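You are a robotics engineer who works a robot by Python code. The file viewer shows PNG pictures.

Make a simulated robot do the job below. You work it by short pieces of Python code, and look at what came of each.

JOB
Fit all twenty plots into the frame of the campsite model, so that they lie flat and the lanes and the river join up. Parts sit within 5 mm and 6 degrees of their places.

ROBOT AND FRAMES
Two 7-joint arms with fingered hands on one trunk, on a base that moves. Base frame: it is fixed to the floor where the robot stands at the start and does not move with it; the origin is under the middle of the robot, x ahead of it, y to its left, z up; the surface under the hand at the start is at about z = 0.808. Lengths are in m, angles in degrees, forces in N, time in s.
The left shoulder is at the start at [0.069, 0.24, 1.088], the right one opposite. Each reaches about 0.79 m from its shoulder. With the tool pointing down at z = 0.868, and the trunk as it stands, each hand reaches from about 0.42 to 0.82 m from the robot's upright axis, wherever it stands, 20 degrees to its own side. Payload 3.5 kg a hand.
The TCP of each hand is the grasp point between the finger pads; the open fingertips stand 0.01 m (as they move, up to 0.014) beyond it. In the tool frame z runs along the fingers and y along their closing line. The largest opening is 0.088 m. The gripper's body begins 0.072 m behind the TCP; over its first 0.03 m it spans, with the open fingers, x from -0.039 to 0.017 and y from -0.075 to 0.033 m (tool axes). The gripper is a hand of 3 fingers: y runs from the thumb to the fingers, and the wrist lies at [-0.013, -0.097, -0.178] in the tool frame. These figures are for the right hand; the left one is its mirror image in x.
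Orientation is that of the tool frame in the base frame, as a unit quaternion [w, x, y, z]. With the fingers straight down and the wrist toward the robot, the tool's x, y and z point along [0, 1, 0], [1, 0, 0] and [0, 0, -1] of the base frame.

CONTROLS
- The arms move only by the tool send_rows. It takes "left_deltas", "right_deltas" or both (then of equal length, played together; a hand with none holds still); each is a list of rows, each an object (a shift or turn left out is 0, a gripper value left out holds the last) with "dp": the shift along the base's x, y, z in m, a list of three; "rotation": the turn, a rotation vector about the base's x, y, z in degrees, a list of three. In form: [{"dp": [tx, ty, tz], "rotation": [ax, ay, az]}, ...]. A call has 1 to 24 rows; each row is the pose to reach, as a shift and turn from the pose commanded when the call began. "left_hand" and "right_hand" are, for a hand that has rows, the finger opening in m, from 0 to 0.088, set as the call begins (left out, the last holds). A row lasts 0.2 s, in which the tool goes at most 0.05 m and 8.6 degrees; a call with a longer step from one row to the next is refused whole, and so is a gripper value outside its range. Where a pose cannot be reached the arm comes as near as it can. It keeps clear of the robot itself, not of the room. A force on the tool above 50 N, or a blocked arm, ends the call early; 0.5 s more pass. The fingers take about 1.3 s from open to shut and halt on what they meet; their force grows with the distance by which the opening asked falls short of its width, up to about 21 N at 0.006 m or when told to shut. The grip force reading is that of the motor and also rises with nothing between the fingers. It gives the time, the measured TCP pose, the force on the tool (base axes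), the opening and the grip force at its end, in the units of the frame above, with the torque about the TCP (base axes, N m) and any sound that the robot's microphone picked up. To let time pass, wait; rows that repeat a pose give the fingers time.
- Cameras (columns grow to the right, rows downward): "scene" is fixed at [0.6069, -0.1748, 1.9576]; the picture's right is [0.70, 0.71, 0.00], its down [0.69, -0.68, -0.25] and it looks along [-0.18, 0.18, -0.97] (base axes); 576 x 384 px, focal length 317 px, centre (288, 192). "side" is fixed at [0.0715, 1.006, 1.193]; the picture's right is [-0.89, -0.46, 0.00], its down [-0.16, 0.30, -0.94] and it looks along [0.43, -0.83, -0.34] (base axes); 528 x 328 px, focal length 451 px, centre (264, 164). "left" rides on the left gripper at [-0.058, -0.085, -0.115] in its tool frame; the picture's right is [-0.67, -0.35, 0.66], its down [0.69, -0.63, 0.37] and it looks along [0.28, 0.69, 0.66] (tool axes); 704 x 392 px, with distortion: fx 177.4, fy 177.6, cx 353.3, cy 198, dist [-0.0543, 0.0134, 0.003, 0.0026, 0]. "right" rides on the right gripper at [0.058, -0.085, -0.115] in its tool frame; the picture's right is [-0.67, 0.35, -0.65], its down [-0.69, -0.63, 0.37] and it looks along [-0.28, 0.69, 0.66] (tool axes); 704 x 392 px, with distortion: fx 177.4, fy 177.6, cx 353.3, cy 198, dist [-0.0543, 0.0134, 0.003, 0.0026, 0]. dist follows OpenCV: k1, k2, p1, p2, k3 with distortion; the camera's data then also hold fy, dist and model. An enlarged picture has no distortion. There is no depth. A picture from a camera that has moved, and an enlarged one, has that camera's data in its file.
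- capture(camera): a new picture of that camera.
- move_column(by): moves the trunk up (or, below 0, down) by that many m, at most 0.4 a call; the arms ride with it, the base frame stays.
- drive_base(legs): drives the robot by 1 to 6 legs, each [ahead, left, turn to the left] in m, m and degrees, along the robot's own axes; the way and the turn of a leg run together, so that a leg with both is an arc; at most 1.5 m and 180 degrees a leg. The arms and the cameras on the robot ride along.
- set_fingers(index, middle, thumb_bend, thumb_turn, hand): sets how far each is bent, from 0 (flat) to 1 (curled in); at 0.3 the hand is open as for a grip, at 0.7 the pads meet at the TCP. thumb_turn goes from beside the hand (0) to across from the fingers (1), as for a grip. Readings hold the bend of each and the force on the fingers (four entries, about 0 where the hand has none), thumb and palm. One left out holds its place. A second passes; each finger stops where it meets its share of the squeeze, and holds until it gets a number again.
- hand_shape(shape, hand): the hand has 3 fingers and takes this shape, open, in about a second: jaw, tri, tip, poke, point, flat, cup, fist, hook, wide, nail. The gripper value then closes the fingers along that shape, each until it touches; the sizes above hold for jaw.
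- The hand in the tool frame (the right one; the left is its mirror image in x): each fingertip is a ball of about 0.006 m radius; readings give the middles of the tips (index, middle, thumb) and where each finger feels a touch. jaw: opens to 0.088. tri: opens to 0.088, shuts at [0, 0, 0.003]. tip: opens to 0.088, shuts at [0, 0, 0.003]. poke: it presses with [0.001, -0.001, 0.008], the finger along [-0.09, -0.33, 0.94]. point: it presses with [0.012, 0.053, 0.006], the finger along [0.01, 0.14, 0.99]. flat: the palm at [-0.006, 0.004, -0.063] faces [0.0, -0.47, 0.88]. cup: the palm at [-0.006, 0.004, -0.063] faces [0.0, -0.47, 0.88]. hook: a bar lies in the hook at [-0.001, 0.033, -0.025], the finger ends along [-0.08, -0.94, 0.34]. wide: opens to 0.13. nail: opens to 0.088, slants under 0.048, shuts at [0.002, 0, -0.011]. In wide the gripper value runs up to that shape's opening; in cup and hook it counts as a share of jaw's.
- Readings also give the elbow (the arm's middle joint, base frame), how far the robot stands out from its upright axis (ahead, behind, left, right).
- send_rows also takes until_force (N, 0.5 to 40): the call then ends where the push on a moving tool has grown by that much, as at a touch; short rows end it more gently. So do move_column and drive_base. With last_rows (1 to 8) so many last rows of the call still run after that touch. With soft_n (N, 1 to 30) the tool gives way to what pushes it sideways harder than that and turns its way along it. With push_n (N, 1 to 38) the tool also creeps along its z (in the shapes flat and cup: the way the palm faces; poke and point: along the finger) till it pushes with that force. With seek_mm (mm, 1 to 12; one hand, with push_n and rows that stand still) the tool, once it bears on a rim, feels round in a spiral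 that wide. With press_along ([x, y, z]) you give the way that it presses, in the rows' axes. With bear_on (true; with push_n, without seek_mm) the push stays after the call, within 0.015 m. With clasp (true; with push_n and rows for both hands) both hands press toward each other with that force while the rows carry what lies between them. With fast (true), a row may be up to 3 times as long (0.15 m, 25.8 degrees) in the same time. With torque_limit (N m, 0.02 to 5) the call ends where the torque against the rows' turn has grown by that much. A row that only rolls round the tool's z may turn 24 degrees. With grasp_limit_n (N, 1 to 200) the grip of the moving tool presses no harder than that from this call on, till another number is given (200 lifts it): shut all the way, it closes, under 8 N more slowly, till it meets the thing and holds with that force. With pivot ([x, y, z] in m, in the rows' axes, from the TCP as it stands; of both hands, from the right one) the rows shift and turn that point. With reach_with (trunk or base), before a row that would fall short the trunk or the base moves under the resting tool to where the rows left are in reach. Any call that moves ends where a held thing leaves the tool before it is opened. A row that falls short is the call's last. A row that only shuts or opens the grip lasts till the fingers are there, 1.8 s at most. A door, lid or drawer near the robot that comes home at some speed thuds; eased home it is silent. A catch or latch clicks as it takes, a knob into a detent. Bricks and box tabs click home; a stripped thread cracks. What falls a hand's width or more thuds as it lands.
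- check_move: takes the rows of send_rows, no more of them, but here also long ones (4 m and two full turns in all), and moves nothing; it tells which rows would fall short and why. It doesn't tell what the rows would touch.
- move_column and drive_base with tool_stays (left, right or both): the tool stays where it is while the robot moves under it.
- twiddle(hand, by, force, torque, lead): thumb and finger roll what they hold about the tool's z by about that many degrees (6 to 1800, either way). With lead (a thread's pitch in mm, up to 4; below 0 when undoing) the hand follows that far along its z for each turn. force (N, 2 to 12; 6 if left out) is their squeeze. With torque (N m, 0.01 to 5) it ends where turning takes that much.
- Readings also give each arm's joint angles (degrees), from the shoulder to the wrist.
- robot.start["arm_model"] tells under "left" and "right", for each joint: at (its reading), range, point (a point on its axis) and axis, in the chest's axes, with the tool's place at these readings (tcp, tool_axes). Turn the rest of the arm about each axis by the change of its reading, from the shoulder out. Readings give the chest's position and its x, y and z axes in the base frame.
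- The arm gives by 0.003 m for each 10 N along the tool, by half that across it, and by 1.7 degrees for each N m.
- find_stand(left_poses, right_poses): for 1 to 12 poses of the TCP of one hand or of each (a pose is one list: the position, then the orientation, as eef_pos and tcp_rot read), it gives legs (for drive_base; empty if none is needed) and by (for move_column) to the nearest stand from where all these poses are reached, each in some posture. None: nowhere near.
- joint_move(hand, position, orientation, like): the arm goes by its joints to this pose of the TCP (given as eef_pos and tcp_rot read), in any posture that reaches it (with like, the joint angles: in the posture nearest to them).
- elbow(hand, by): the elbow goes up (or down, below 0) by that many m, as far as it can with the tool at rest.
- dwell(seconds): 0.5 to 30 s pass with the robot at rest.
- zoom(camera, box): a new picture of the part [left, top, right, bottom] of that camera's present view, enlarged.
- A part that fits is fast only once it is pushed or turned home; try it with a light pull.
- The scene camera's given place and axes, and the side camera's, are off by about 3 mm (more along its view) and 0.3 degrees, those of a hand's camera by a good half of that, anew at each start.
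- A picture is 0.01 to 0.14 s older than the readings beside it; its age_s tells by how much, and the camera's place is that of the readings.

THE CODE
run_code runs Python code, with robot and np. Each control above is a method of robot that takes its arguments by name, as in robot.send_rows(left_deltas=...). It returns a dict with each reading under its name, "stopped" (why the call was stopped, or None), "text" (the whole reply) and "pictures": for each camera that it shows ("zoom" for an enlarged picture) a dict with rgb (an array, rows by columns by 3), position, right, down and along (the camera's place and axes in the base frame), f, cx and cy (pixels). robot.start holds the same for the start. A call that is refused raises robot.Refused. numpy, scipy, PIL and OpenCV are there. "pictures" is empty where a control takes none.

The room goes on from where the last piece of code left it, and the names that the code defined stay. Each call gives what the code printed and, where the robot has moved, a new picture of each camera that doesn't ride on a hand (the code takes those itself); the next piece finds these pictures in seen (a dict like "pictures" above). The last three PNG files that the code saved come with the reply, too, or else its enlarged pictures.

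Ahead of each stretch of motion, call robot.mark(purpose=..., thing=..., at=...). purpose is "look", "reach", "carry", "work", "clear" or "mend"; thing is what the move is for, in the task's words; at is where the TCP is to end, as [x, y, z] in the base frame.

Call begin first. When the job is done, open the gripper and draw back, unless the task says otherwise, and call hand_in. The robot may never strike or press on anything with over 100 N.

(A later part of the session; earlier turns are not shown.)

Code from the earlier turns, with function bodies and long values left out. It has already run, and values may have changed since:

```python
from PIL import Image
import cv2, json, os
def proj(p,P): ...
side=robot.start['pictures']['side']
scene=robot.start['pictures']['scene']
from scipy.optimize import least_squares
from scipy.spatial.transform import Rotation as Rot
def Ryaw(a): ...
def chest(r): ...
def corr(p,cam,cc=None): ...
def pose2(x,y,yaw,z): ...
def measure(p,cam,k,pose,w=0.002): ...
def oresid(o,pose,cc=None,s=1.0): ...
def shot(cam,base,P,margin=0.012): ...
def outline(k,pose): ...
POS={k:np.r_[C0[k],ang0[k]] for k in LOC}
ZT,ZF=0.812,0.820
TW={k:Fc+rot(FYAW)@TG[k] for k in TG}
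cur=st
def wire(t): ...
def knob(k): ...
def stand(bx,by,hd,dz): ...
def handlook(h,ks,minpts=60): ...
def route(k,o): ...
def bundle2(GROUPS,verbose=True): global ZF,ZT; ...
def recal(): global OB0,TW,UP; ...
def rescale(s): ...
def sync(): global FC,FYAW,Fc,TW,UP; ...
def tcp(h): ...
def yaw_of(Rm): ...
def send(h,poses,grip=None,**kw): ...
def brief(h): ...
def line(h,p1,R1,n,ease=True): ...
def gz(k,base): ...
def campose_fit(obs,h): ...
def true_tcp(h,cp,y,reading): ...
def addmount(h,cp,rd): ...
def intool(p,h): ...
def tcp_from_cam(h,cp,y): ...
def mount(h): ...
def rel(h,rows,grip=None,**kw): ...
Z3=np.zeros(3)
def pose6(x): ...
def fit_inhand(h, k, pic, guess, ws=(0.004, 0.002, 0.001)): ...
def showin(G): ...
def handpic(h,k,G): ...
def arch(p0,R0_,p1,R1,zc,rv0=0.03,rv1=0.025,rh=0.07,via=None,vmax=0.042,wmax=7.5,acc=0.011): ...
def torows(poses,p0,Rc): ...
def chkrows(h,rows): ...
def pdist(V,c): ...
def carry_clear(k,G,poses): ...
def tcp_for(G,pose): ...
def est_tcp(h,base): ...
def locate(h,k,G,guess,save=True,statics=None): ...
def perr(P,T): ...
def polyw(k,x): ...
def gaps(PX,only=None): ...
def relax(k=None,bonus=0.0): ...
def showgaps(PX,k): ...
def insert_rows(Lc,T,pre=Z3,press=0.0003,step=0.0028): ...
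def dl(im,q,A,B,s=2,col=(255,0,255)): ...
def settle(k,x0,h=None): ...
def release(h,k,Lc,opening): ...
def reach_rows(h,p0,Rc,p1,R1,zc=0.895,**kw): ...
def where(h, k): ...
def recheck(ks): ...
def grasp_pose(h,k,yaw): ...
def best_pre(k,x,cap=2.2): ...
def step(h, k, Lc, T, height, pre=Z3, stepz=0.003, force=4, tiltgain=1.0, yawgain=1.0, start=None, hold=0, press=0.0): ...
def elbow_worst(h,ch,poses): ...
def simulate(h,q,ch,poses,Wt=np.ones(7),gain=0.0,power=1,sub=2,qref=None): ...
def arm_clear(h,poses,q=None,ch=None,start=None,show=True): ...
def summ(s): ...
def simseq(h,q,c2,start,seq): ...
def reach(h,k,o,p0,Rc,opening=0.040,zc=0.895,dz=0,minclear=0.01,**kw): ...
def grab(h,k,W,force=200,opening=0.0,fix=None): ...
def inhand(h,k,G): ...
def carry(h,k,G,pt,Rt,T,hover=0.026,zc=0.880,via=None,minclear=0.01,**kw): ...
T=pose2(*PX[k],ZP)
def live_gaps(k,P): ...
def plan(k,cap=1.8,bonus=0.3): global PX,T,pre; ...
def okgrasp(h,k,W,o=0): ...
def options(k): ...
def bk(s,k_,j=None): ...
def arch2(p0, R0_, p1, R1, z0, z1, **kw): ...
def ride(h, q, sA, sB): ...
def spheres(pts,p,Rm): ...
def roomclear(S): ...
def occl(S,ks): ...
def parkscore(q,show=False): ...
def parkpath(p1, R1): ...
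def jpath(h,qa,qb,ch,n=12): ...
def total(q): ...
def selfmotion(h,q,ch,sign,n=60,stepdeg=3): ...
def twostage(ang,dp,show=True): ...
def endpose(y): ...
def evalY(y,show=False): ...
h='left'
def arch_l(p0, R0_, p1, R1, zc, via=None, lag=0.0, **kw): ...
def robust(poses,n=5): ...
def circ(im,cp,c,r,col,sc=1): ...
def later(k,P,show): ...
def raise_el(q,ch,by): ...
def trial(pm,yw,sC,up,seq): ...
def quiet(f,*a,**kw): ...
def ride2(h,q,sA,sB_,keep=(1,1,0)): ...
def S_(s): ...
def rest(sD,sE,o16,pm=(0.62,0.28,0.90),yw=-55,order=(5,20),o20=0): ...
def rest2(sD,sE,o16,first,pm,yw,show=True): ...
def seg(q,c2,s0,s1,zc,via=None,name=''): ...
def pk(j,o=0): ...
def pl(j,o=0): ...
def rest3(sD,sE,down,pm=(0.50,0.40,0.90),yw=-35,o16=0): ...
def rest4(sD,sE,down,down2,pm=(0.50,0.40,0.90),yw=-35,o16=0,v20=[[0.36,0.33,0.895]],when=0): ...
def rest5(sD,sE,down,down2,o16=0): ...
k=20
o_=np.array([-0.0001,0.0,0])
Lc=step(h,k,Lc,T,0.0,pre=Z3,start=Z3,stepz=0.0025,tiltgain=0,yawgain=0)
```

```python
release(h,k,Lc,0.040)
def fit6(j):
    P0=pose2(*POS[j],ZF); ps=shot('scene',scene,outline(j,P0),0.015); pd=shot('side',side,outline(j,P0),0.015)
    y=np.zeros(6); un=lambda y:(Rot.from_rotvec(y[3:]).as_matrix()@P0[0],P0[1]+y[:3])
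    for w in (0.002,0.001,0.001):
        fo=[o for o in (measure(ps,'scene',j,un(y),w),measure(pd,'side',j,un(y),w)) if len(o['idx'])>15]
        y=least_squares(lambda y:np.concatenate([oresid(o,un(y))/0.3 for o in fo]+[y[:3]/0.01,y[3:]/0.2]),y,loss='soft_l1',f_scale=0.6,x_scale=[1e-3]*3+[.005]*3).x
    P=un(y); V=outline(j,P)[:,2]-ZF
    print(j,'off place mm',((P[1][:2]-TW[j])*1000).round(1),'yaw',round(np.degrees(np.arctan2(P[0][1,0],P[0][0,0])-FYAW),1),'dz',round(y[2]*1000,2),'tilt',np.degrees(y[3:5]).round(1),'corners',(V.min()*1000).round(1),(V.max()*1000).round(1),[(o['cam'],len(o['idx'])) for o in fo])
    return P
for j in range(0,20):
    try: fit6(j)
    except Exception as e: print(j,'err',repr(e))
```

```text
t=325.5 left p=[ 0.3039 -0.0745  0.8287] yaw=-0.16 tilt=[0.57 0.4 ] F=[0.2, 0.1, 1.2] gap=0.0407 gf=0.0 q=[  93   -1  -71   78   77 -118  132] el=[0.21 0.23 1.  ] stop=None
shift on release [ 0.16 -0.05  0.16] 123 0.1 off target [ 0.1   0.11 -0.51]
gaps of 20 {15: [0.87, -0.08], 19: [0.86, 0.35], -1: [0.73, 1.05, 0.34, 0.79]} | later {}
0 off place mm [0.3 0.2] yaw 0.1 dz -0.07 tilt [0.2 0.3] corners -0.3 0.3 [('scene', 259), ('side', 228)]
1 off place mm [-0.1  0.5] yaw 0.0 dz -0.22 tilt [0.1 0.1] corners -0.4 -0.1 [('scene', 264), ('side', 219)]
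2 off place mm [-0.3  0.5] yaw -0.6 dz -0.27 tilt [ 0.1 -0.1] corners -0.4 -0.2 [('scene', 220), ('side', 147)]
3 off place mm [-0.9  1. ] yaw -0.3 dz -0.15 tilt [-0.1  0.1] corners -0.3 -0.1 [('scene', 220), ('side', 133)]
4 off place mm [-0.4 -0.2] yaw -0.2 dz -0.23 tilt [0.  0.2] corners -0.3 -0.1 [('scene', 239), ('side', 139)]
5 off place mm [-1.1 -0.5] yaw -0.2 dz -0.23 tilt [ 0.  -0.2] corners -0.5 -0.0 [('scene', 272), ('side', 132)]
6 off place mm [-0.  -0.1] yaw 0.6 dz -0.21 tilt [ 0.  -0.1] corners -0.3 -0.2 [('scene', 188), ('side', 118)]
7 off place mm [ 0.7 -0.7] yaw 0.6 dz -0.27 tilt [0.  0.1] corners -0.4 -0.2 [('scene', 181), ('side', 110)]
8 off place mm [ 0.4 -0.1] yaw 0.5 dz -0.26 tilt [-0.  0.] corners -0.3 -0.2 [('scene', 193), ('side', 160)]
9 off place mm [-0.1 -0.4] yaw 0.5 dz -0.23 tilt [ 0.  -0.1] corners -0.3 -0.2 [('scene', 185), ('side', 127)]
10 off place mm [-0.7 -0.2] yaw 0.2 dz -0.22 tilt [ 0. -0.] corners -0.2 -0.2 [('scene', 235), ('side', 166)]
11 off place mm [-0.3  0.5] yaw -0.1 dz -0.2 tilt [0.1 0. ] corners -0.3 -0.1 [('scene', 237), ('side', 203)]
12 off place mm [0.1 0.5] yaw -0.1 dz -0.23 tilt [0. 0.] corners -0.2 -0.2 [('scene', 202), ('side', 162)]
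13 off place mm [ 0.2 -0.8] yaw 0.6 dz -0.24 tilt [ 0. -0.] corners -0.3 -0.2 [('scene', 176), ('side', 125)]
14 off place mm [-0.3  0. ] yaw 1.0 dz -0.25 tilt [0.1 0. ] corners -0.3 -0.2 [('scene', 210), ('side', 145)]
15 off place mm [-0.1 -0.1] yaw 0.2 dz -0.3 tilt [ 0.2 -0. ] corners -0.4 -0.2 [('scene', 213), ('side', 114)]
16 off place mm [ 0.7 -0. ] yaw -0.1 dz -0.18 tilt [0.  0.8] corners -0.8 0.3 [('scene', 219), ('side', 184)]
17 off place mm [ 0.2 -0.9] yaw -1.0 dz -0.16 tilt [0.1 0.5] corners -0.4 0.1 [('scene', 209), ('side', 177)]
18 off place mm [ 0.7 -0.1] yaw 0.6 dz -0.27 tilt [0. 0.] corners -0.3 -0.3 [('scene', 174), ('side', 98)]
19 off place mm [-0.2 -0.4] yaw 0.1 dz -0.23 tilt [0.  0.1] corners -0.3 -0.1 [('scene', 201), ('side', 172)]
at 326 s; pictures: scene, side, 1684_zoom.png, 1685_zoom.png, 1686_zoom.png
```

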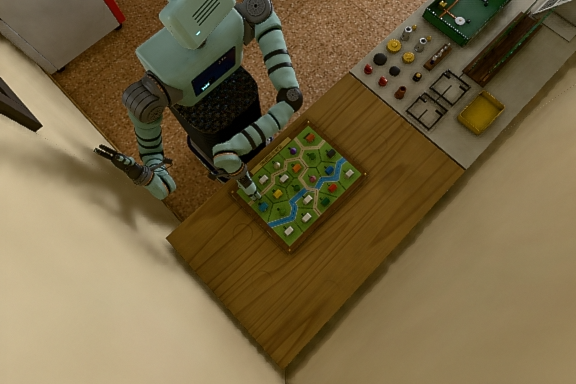

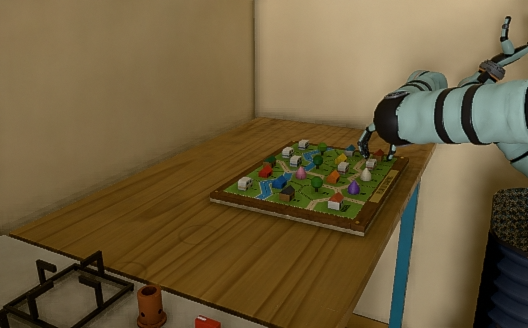

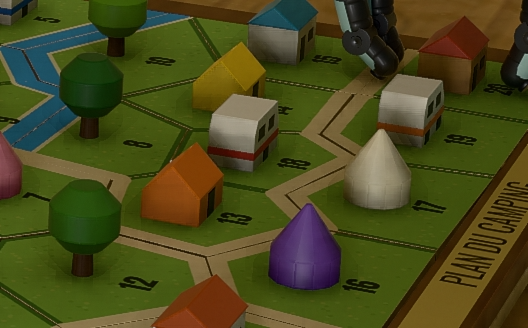

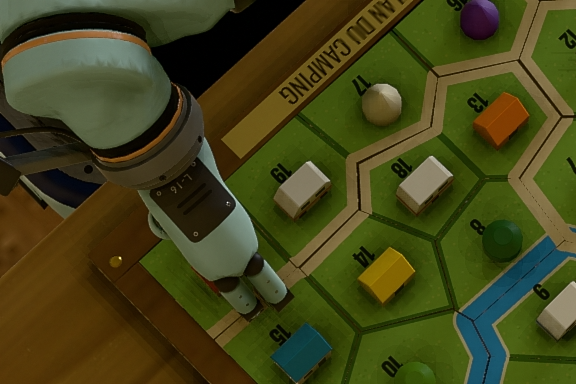

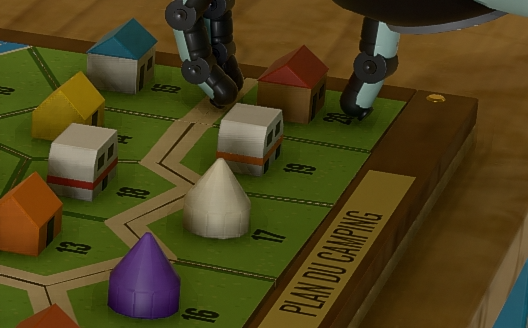

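```python
ch=chest(cur); q=np.array(cur['left_joint angles']); pt,Rt=Lc['pt'],Lc['Rt']; pe=np.array([0.29,0.42,1.0]); Re=Ryaw(-25)
P=arch(pt,Rt,pe,Re,0.92,rv0=0.04,rv1=0.04,via=[[0.335,0.2,0.975]]); print(len(P),np.array([p for p,_ in P]).round(3)[::2]); cl,mj,qe=arm_clear(h,P); rows=torows(P,pt,Rt); c=chkrows(h,rows); print(c)
i0=next(i for i,(p,_) in enumerate(P) if p[2]>0.895)+1; print(i0)
if c=='OK' and cl>0.03 and mj>2:
    robot.mark(purpose='clear',thing='plot 20 and the campsite model',at=[float(v) for v in pe])
    rel(h,rows[:i0]); rel(h,torows(P[i0:],*P[i0-1]),grip=0.088)
    recheck(list(range(1,21)))
```

```text
18 [[ 0.305 -0.074  0.837]
 [ 0.305 -0.074  0.874]
 [ 0.309 -0.036  0.925]
 [ 0.318  0.045  0.944]
 [ 0.327  0.126  0.96 ]
 [ 0.329  0.208  0.975]
 [ 0.317  0.29   0.985]
 [ 0.3    0.369  0.994]
 [ 0.291  0.414  0.999]]
arm: table 0.148 wall 0.311 knobs 0.126 joints 15 end [  37   72   13  124  120 -114   56] [0.04 0.62 1.  ]
OK
4
t=326.9 left p=[ 0.3053 -0.0686  0.9027] yaw=-0.16 tilt=[0.49 0.32] F=[0.7, 0.3, 0.6] gap=0.0402 gf=0.0 q=[ 100    2  -64   82   88 -128  136] el=[0.22 0.23 1.05] stop=None
t=330.7 left p=[0.2912 0.4208 1.0005] yaw=-24.65 tilt=[0.01 0.41] F=[0.6, -0.1, -0.2] gap=0.0857 gf=0.1 q=[  38   73   12  125  120 -114   58] el=[0.04 0.63 1.  ] stop=None
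1 moved [-0.    0.    0.01] 264 0.06  off nominal [-0.03  0.41 -0.03]
2 moved [-0.03 -0.03  0.05] 220 0.08  off nominal [-0.26  0.47 -0.53]
3 moved [ 0. -0.  0.] 220 0.09  off nominal [-0.87  0.98 -0.34]
4 moved [ 0.    0.   -0.02] 239 0.06  off nominal [-0.37 -0.18 -0.2 ]
5 moved [-0.01  0.01  0.03] 272 0.08  off nominal [-1.11 -0.53 -0.23]
6 moved [0.   0.01 0.01] 188 0.07  off nominal [ 0.01 -0.13  0.57]
7 moved [-0.   -0.   -0.01] 181 0.05  off nominal [ 0.77 -0.77  0.6 ]
8 moved [ 0.01 -0.02 -0.03] 193 0.05  off nominal [ 0.45 -0.19  0.53]
9 moved [ 0.   -0.   -0.01] 185 0.06  off nominal [-0.07 -0.48  0.49]
10 moved [0. 0. 0.] 235 0.06  off nominal [-0.68 -0.22  0.17]
11 moved [ 0.    0.   -0.01] 238 0.05  off nominal [-0.25  0.49 -0.06]
12 moved [-0.03  0.03  0.01] 202 0.06  off nominal [ 0.18  0.41 -0.11]
13 moved [ 0. -0.  0.] 176 0.06  off nominal [ 0.29 -0.86  0.67]
14 moved [0.01 0.01 0.  ] 210 0.07  off nominal [-0.27 -0.02  1.01]
15 moved [ 0.19 -0.03 -0.21] 253 0.07  off nominal [-0.08 -0.12  0.16]
16 moved [ 0.02 -0.02 -0.08] 219 0.18  off nominal [ 0.59 -0.12 -0.05]
17 moved [ 0.01 -0.01 -0.02] 209 0.11  off nominal [ 0.11 -0.91 -0.82]
18 moved [ 0.01 -0.   -0.01] 174 0.06  off nominal [ 0.77 -0.1   0.6 ]
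19 moved [ 0.01  0.06 -0.07] 220 0.05  off nominal [-0.24 -0.47  0.08]
20 moved [-0.08  0.09 -0.05] 235 0.15  off nominal [ 0.04 -0.07 -0.39]
at 331 s; pictures: scene, side, 1708_zoom.png, 1709_zoom.png, 1710_zoom.png
```

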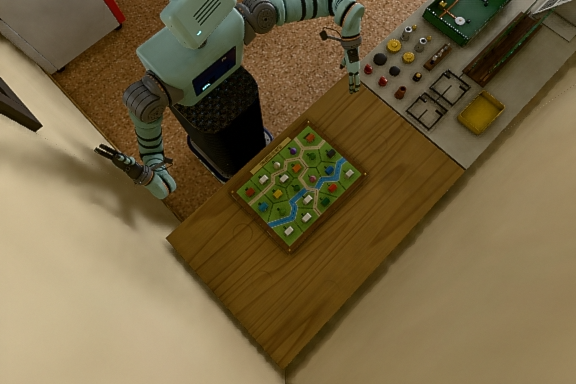

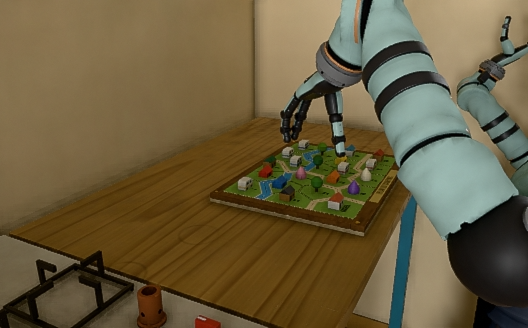

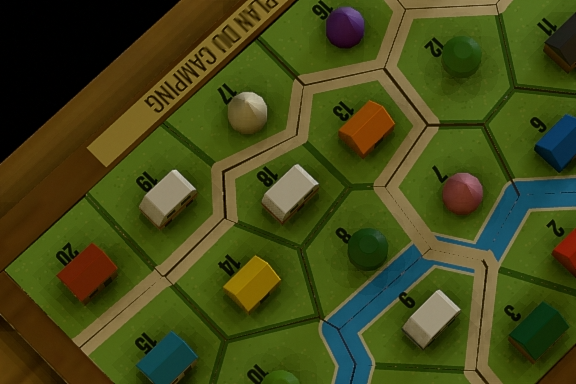

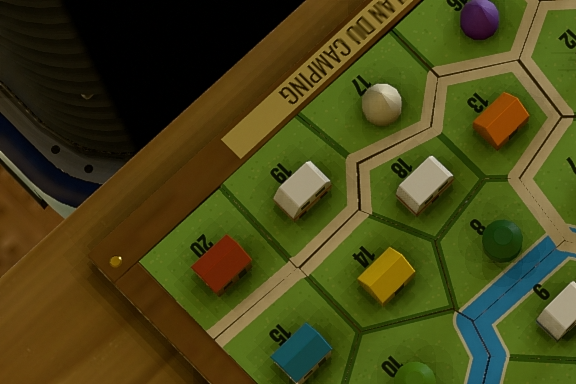

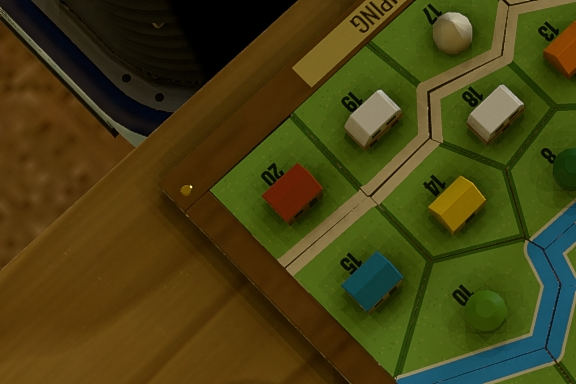

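```python
fit6(20); fit6(16)
C4=np.array([[0.22,-0.15,0.82],[0.58,-0.15,0.82],[0.58,0.32,0.82],[0.22,0.32,0.82]])
# upright overhead mosaic from four enlarged pictures
res_=0.0004; xs=np.arange(0.58,0.22,-res_); ys=np.arange(0.32,-0.15,-res_); X,Y=np.meshgrid(xs,ys,indexing='ij'); Pw=np.stack([X,Y,np.full_like(X,ZF)],-1).reshape(-1,3)
acc=np.zeros(X.shape+(3,)); wt=np.zeros(X.shape)
for cx in (0.31,0.49):
    for cy in (-0.05,0.085,0.22):
        p=shot('scene',scene,np.array([[cx+a,cy+b,ZF] for a in(-.09,.09) for b in(-.1,.1)]),0.0); uv=proj(corr(p,'scene'),Pw).reshape(X.shape+(2,)).astype(np.float32)
        Hh,Wd=p['rgb'].shape[:2]; w=np.clip(np.minimum(np.minimum(uv[...,0],Wd-1-uv[...,0]),np.minimum(uv[...,1],Hh-1-uv[...,1])),0,None)**3
        acc+=cv2.remap(p['rgb'],uv[...,0],uv[...,1],cv2.INTER_CUBIC)*w[...,None]; wt+=w
Image.fromarray(np.clip(acc/np.maximum(wt,1e-6)[...,None]*1.6,0,255).astype(np.uint8)).save('a.png')
p=shot('side',side,C4,0.0); Image.fromarray(np.clip(p['rgb']*1.5,0,255).astype(np.uint8)).resize((1056,656),Image.BICUBIC).save('b.png')
```

```text
20 off place mm [ 0.1 -0. ] yaw -0.4 dz -0.12 tilt [-0.3  0.5] corners -0.6 0.3 [('scene', 235), ('side', 112)]
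16 off place mm [ 0.7 -0. ] yaw -0.1 dz -0.18 tilt [0.  0.8] corners -0.8 0.3 [('scene', 219), ('side', 184)]
at 331 s; pictures: a.png, b.png
```

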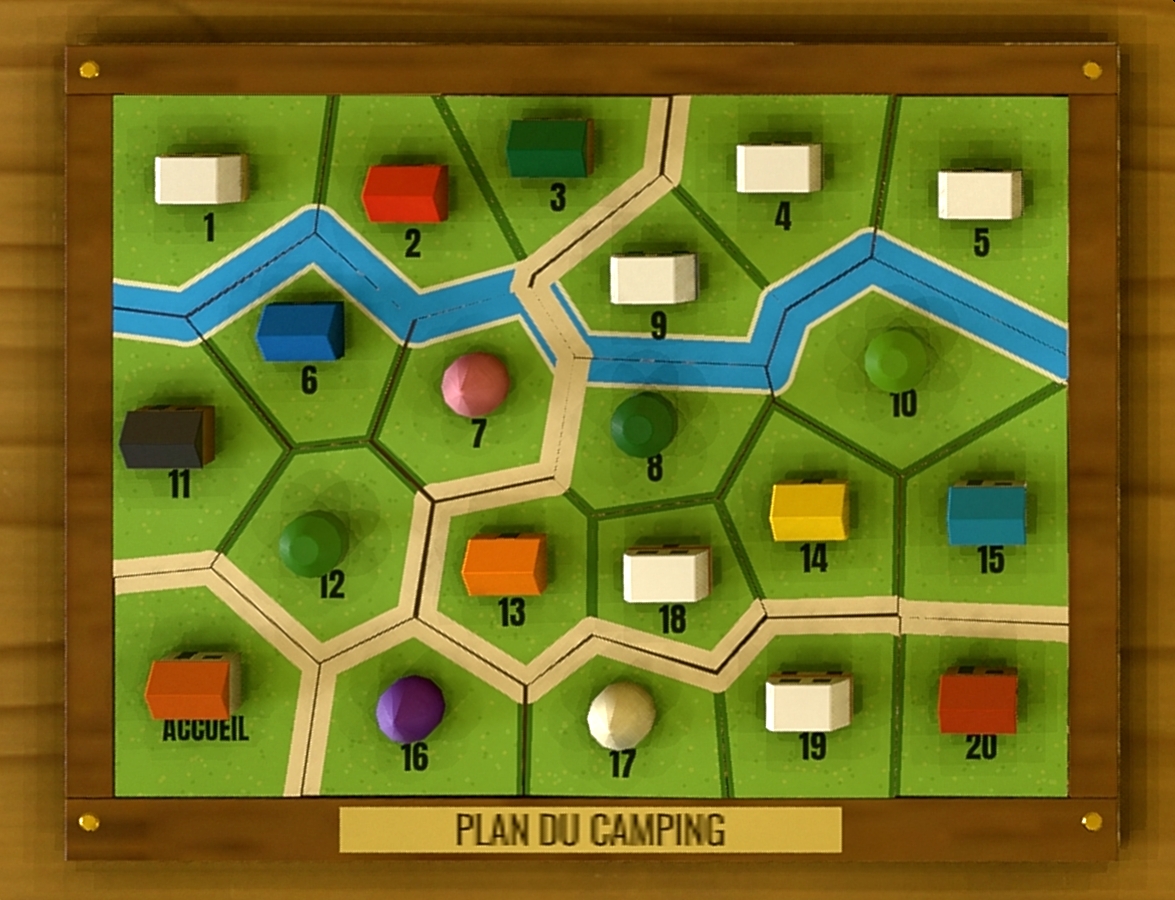

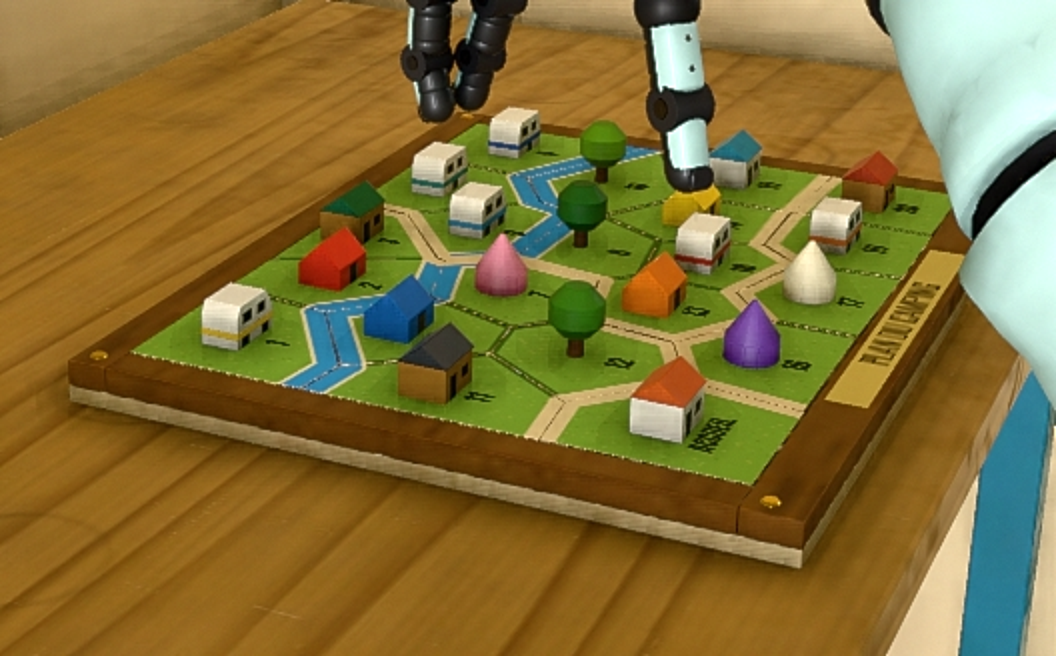

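Request:
hand_in()

```text
Handed in.
```

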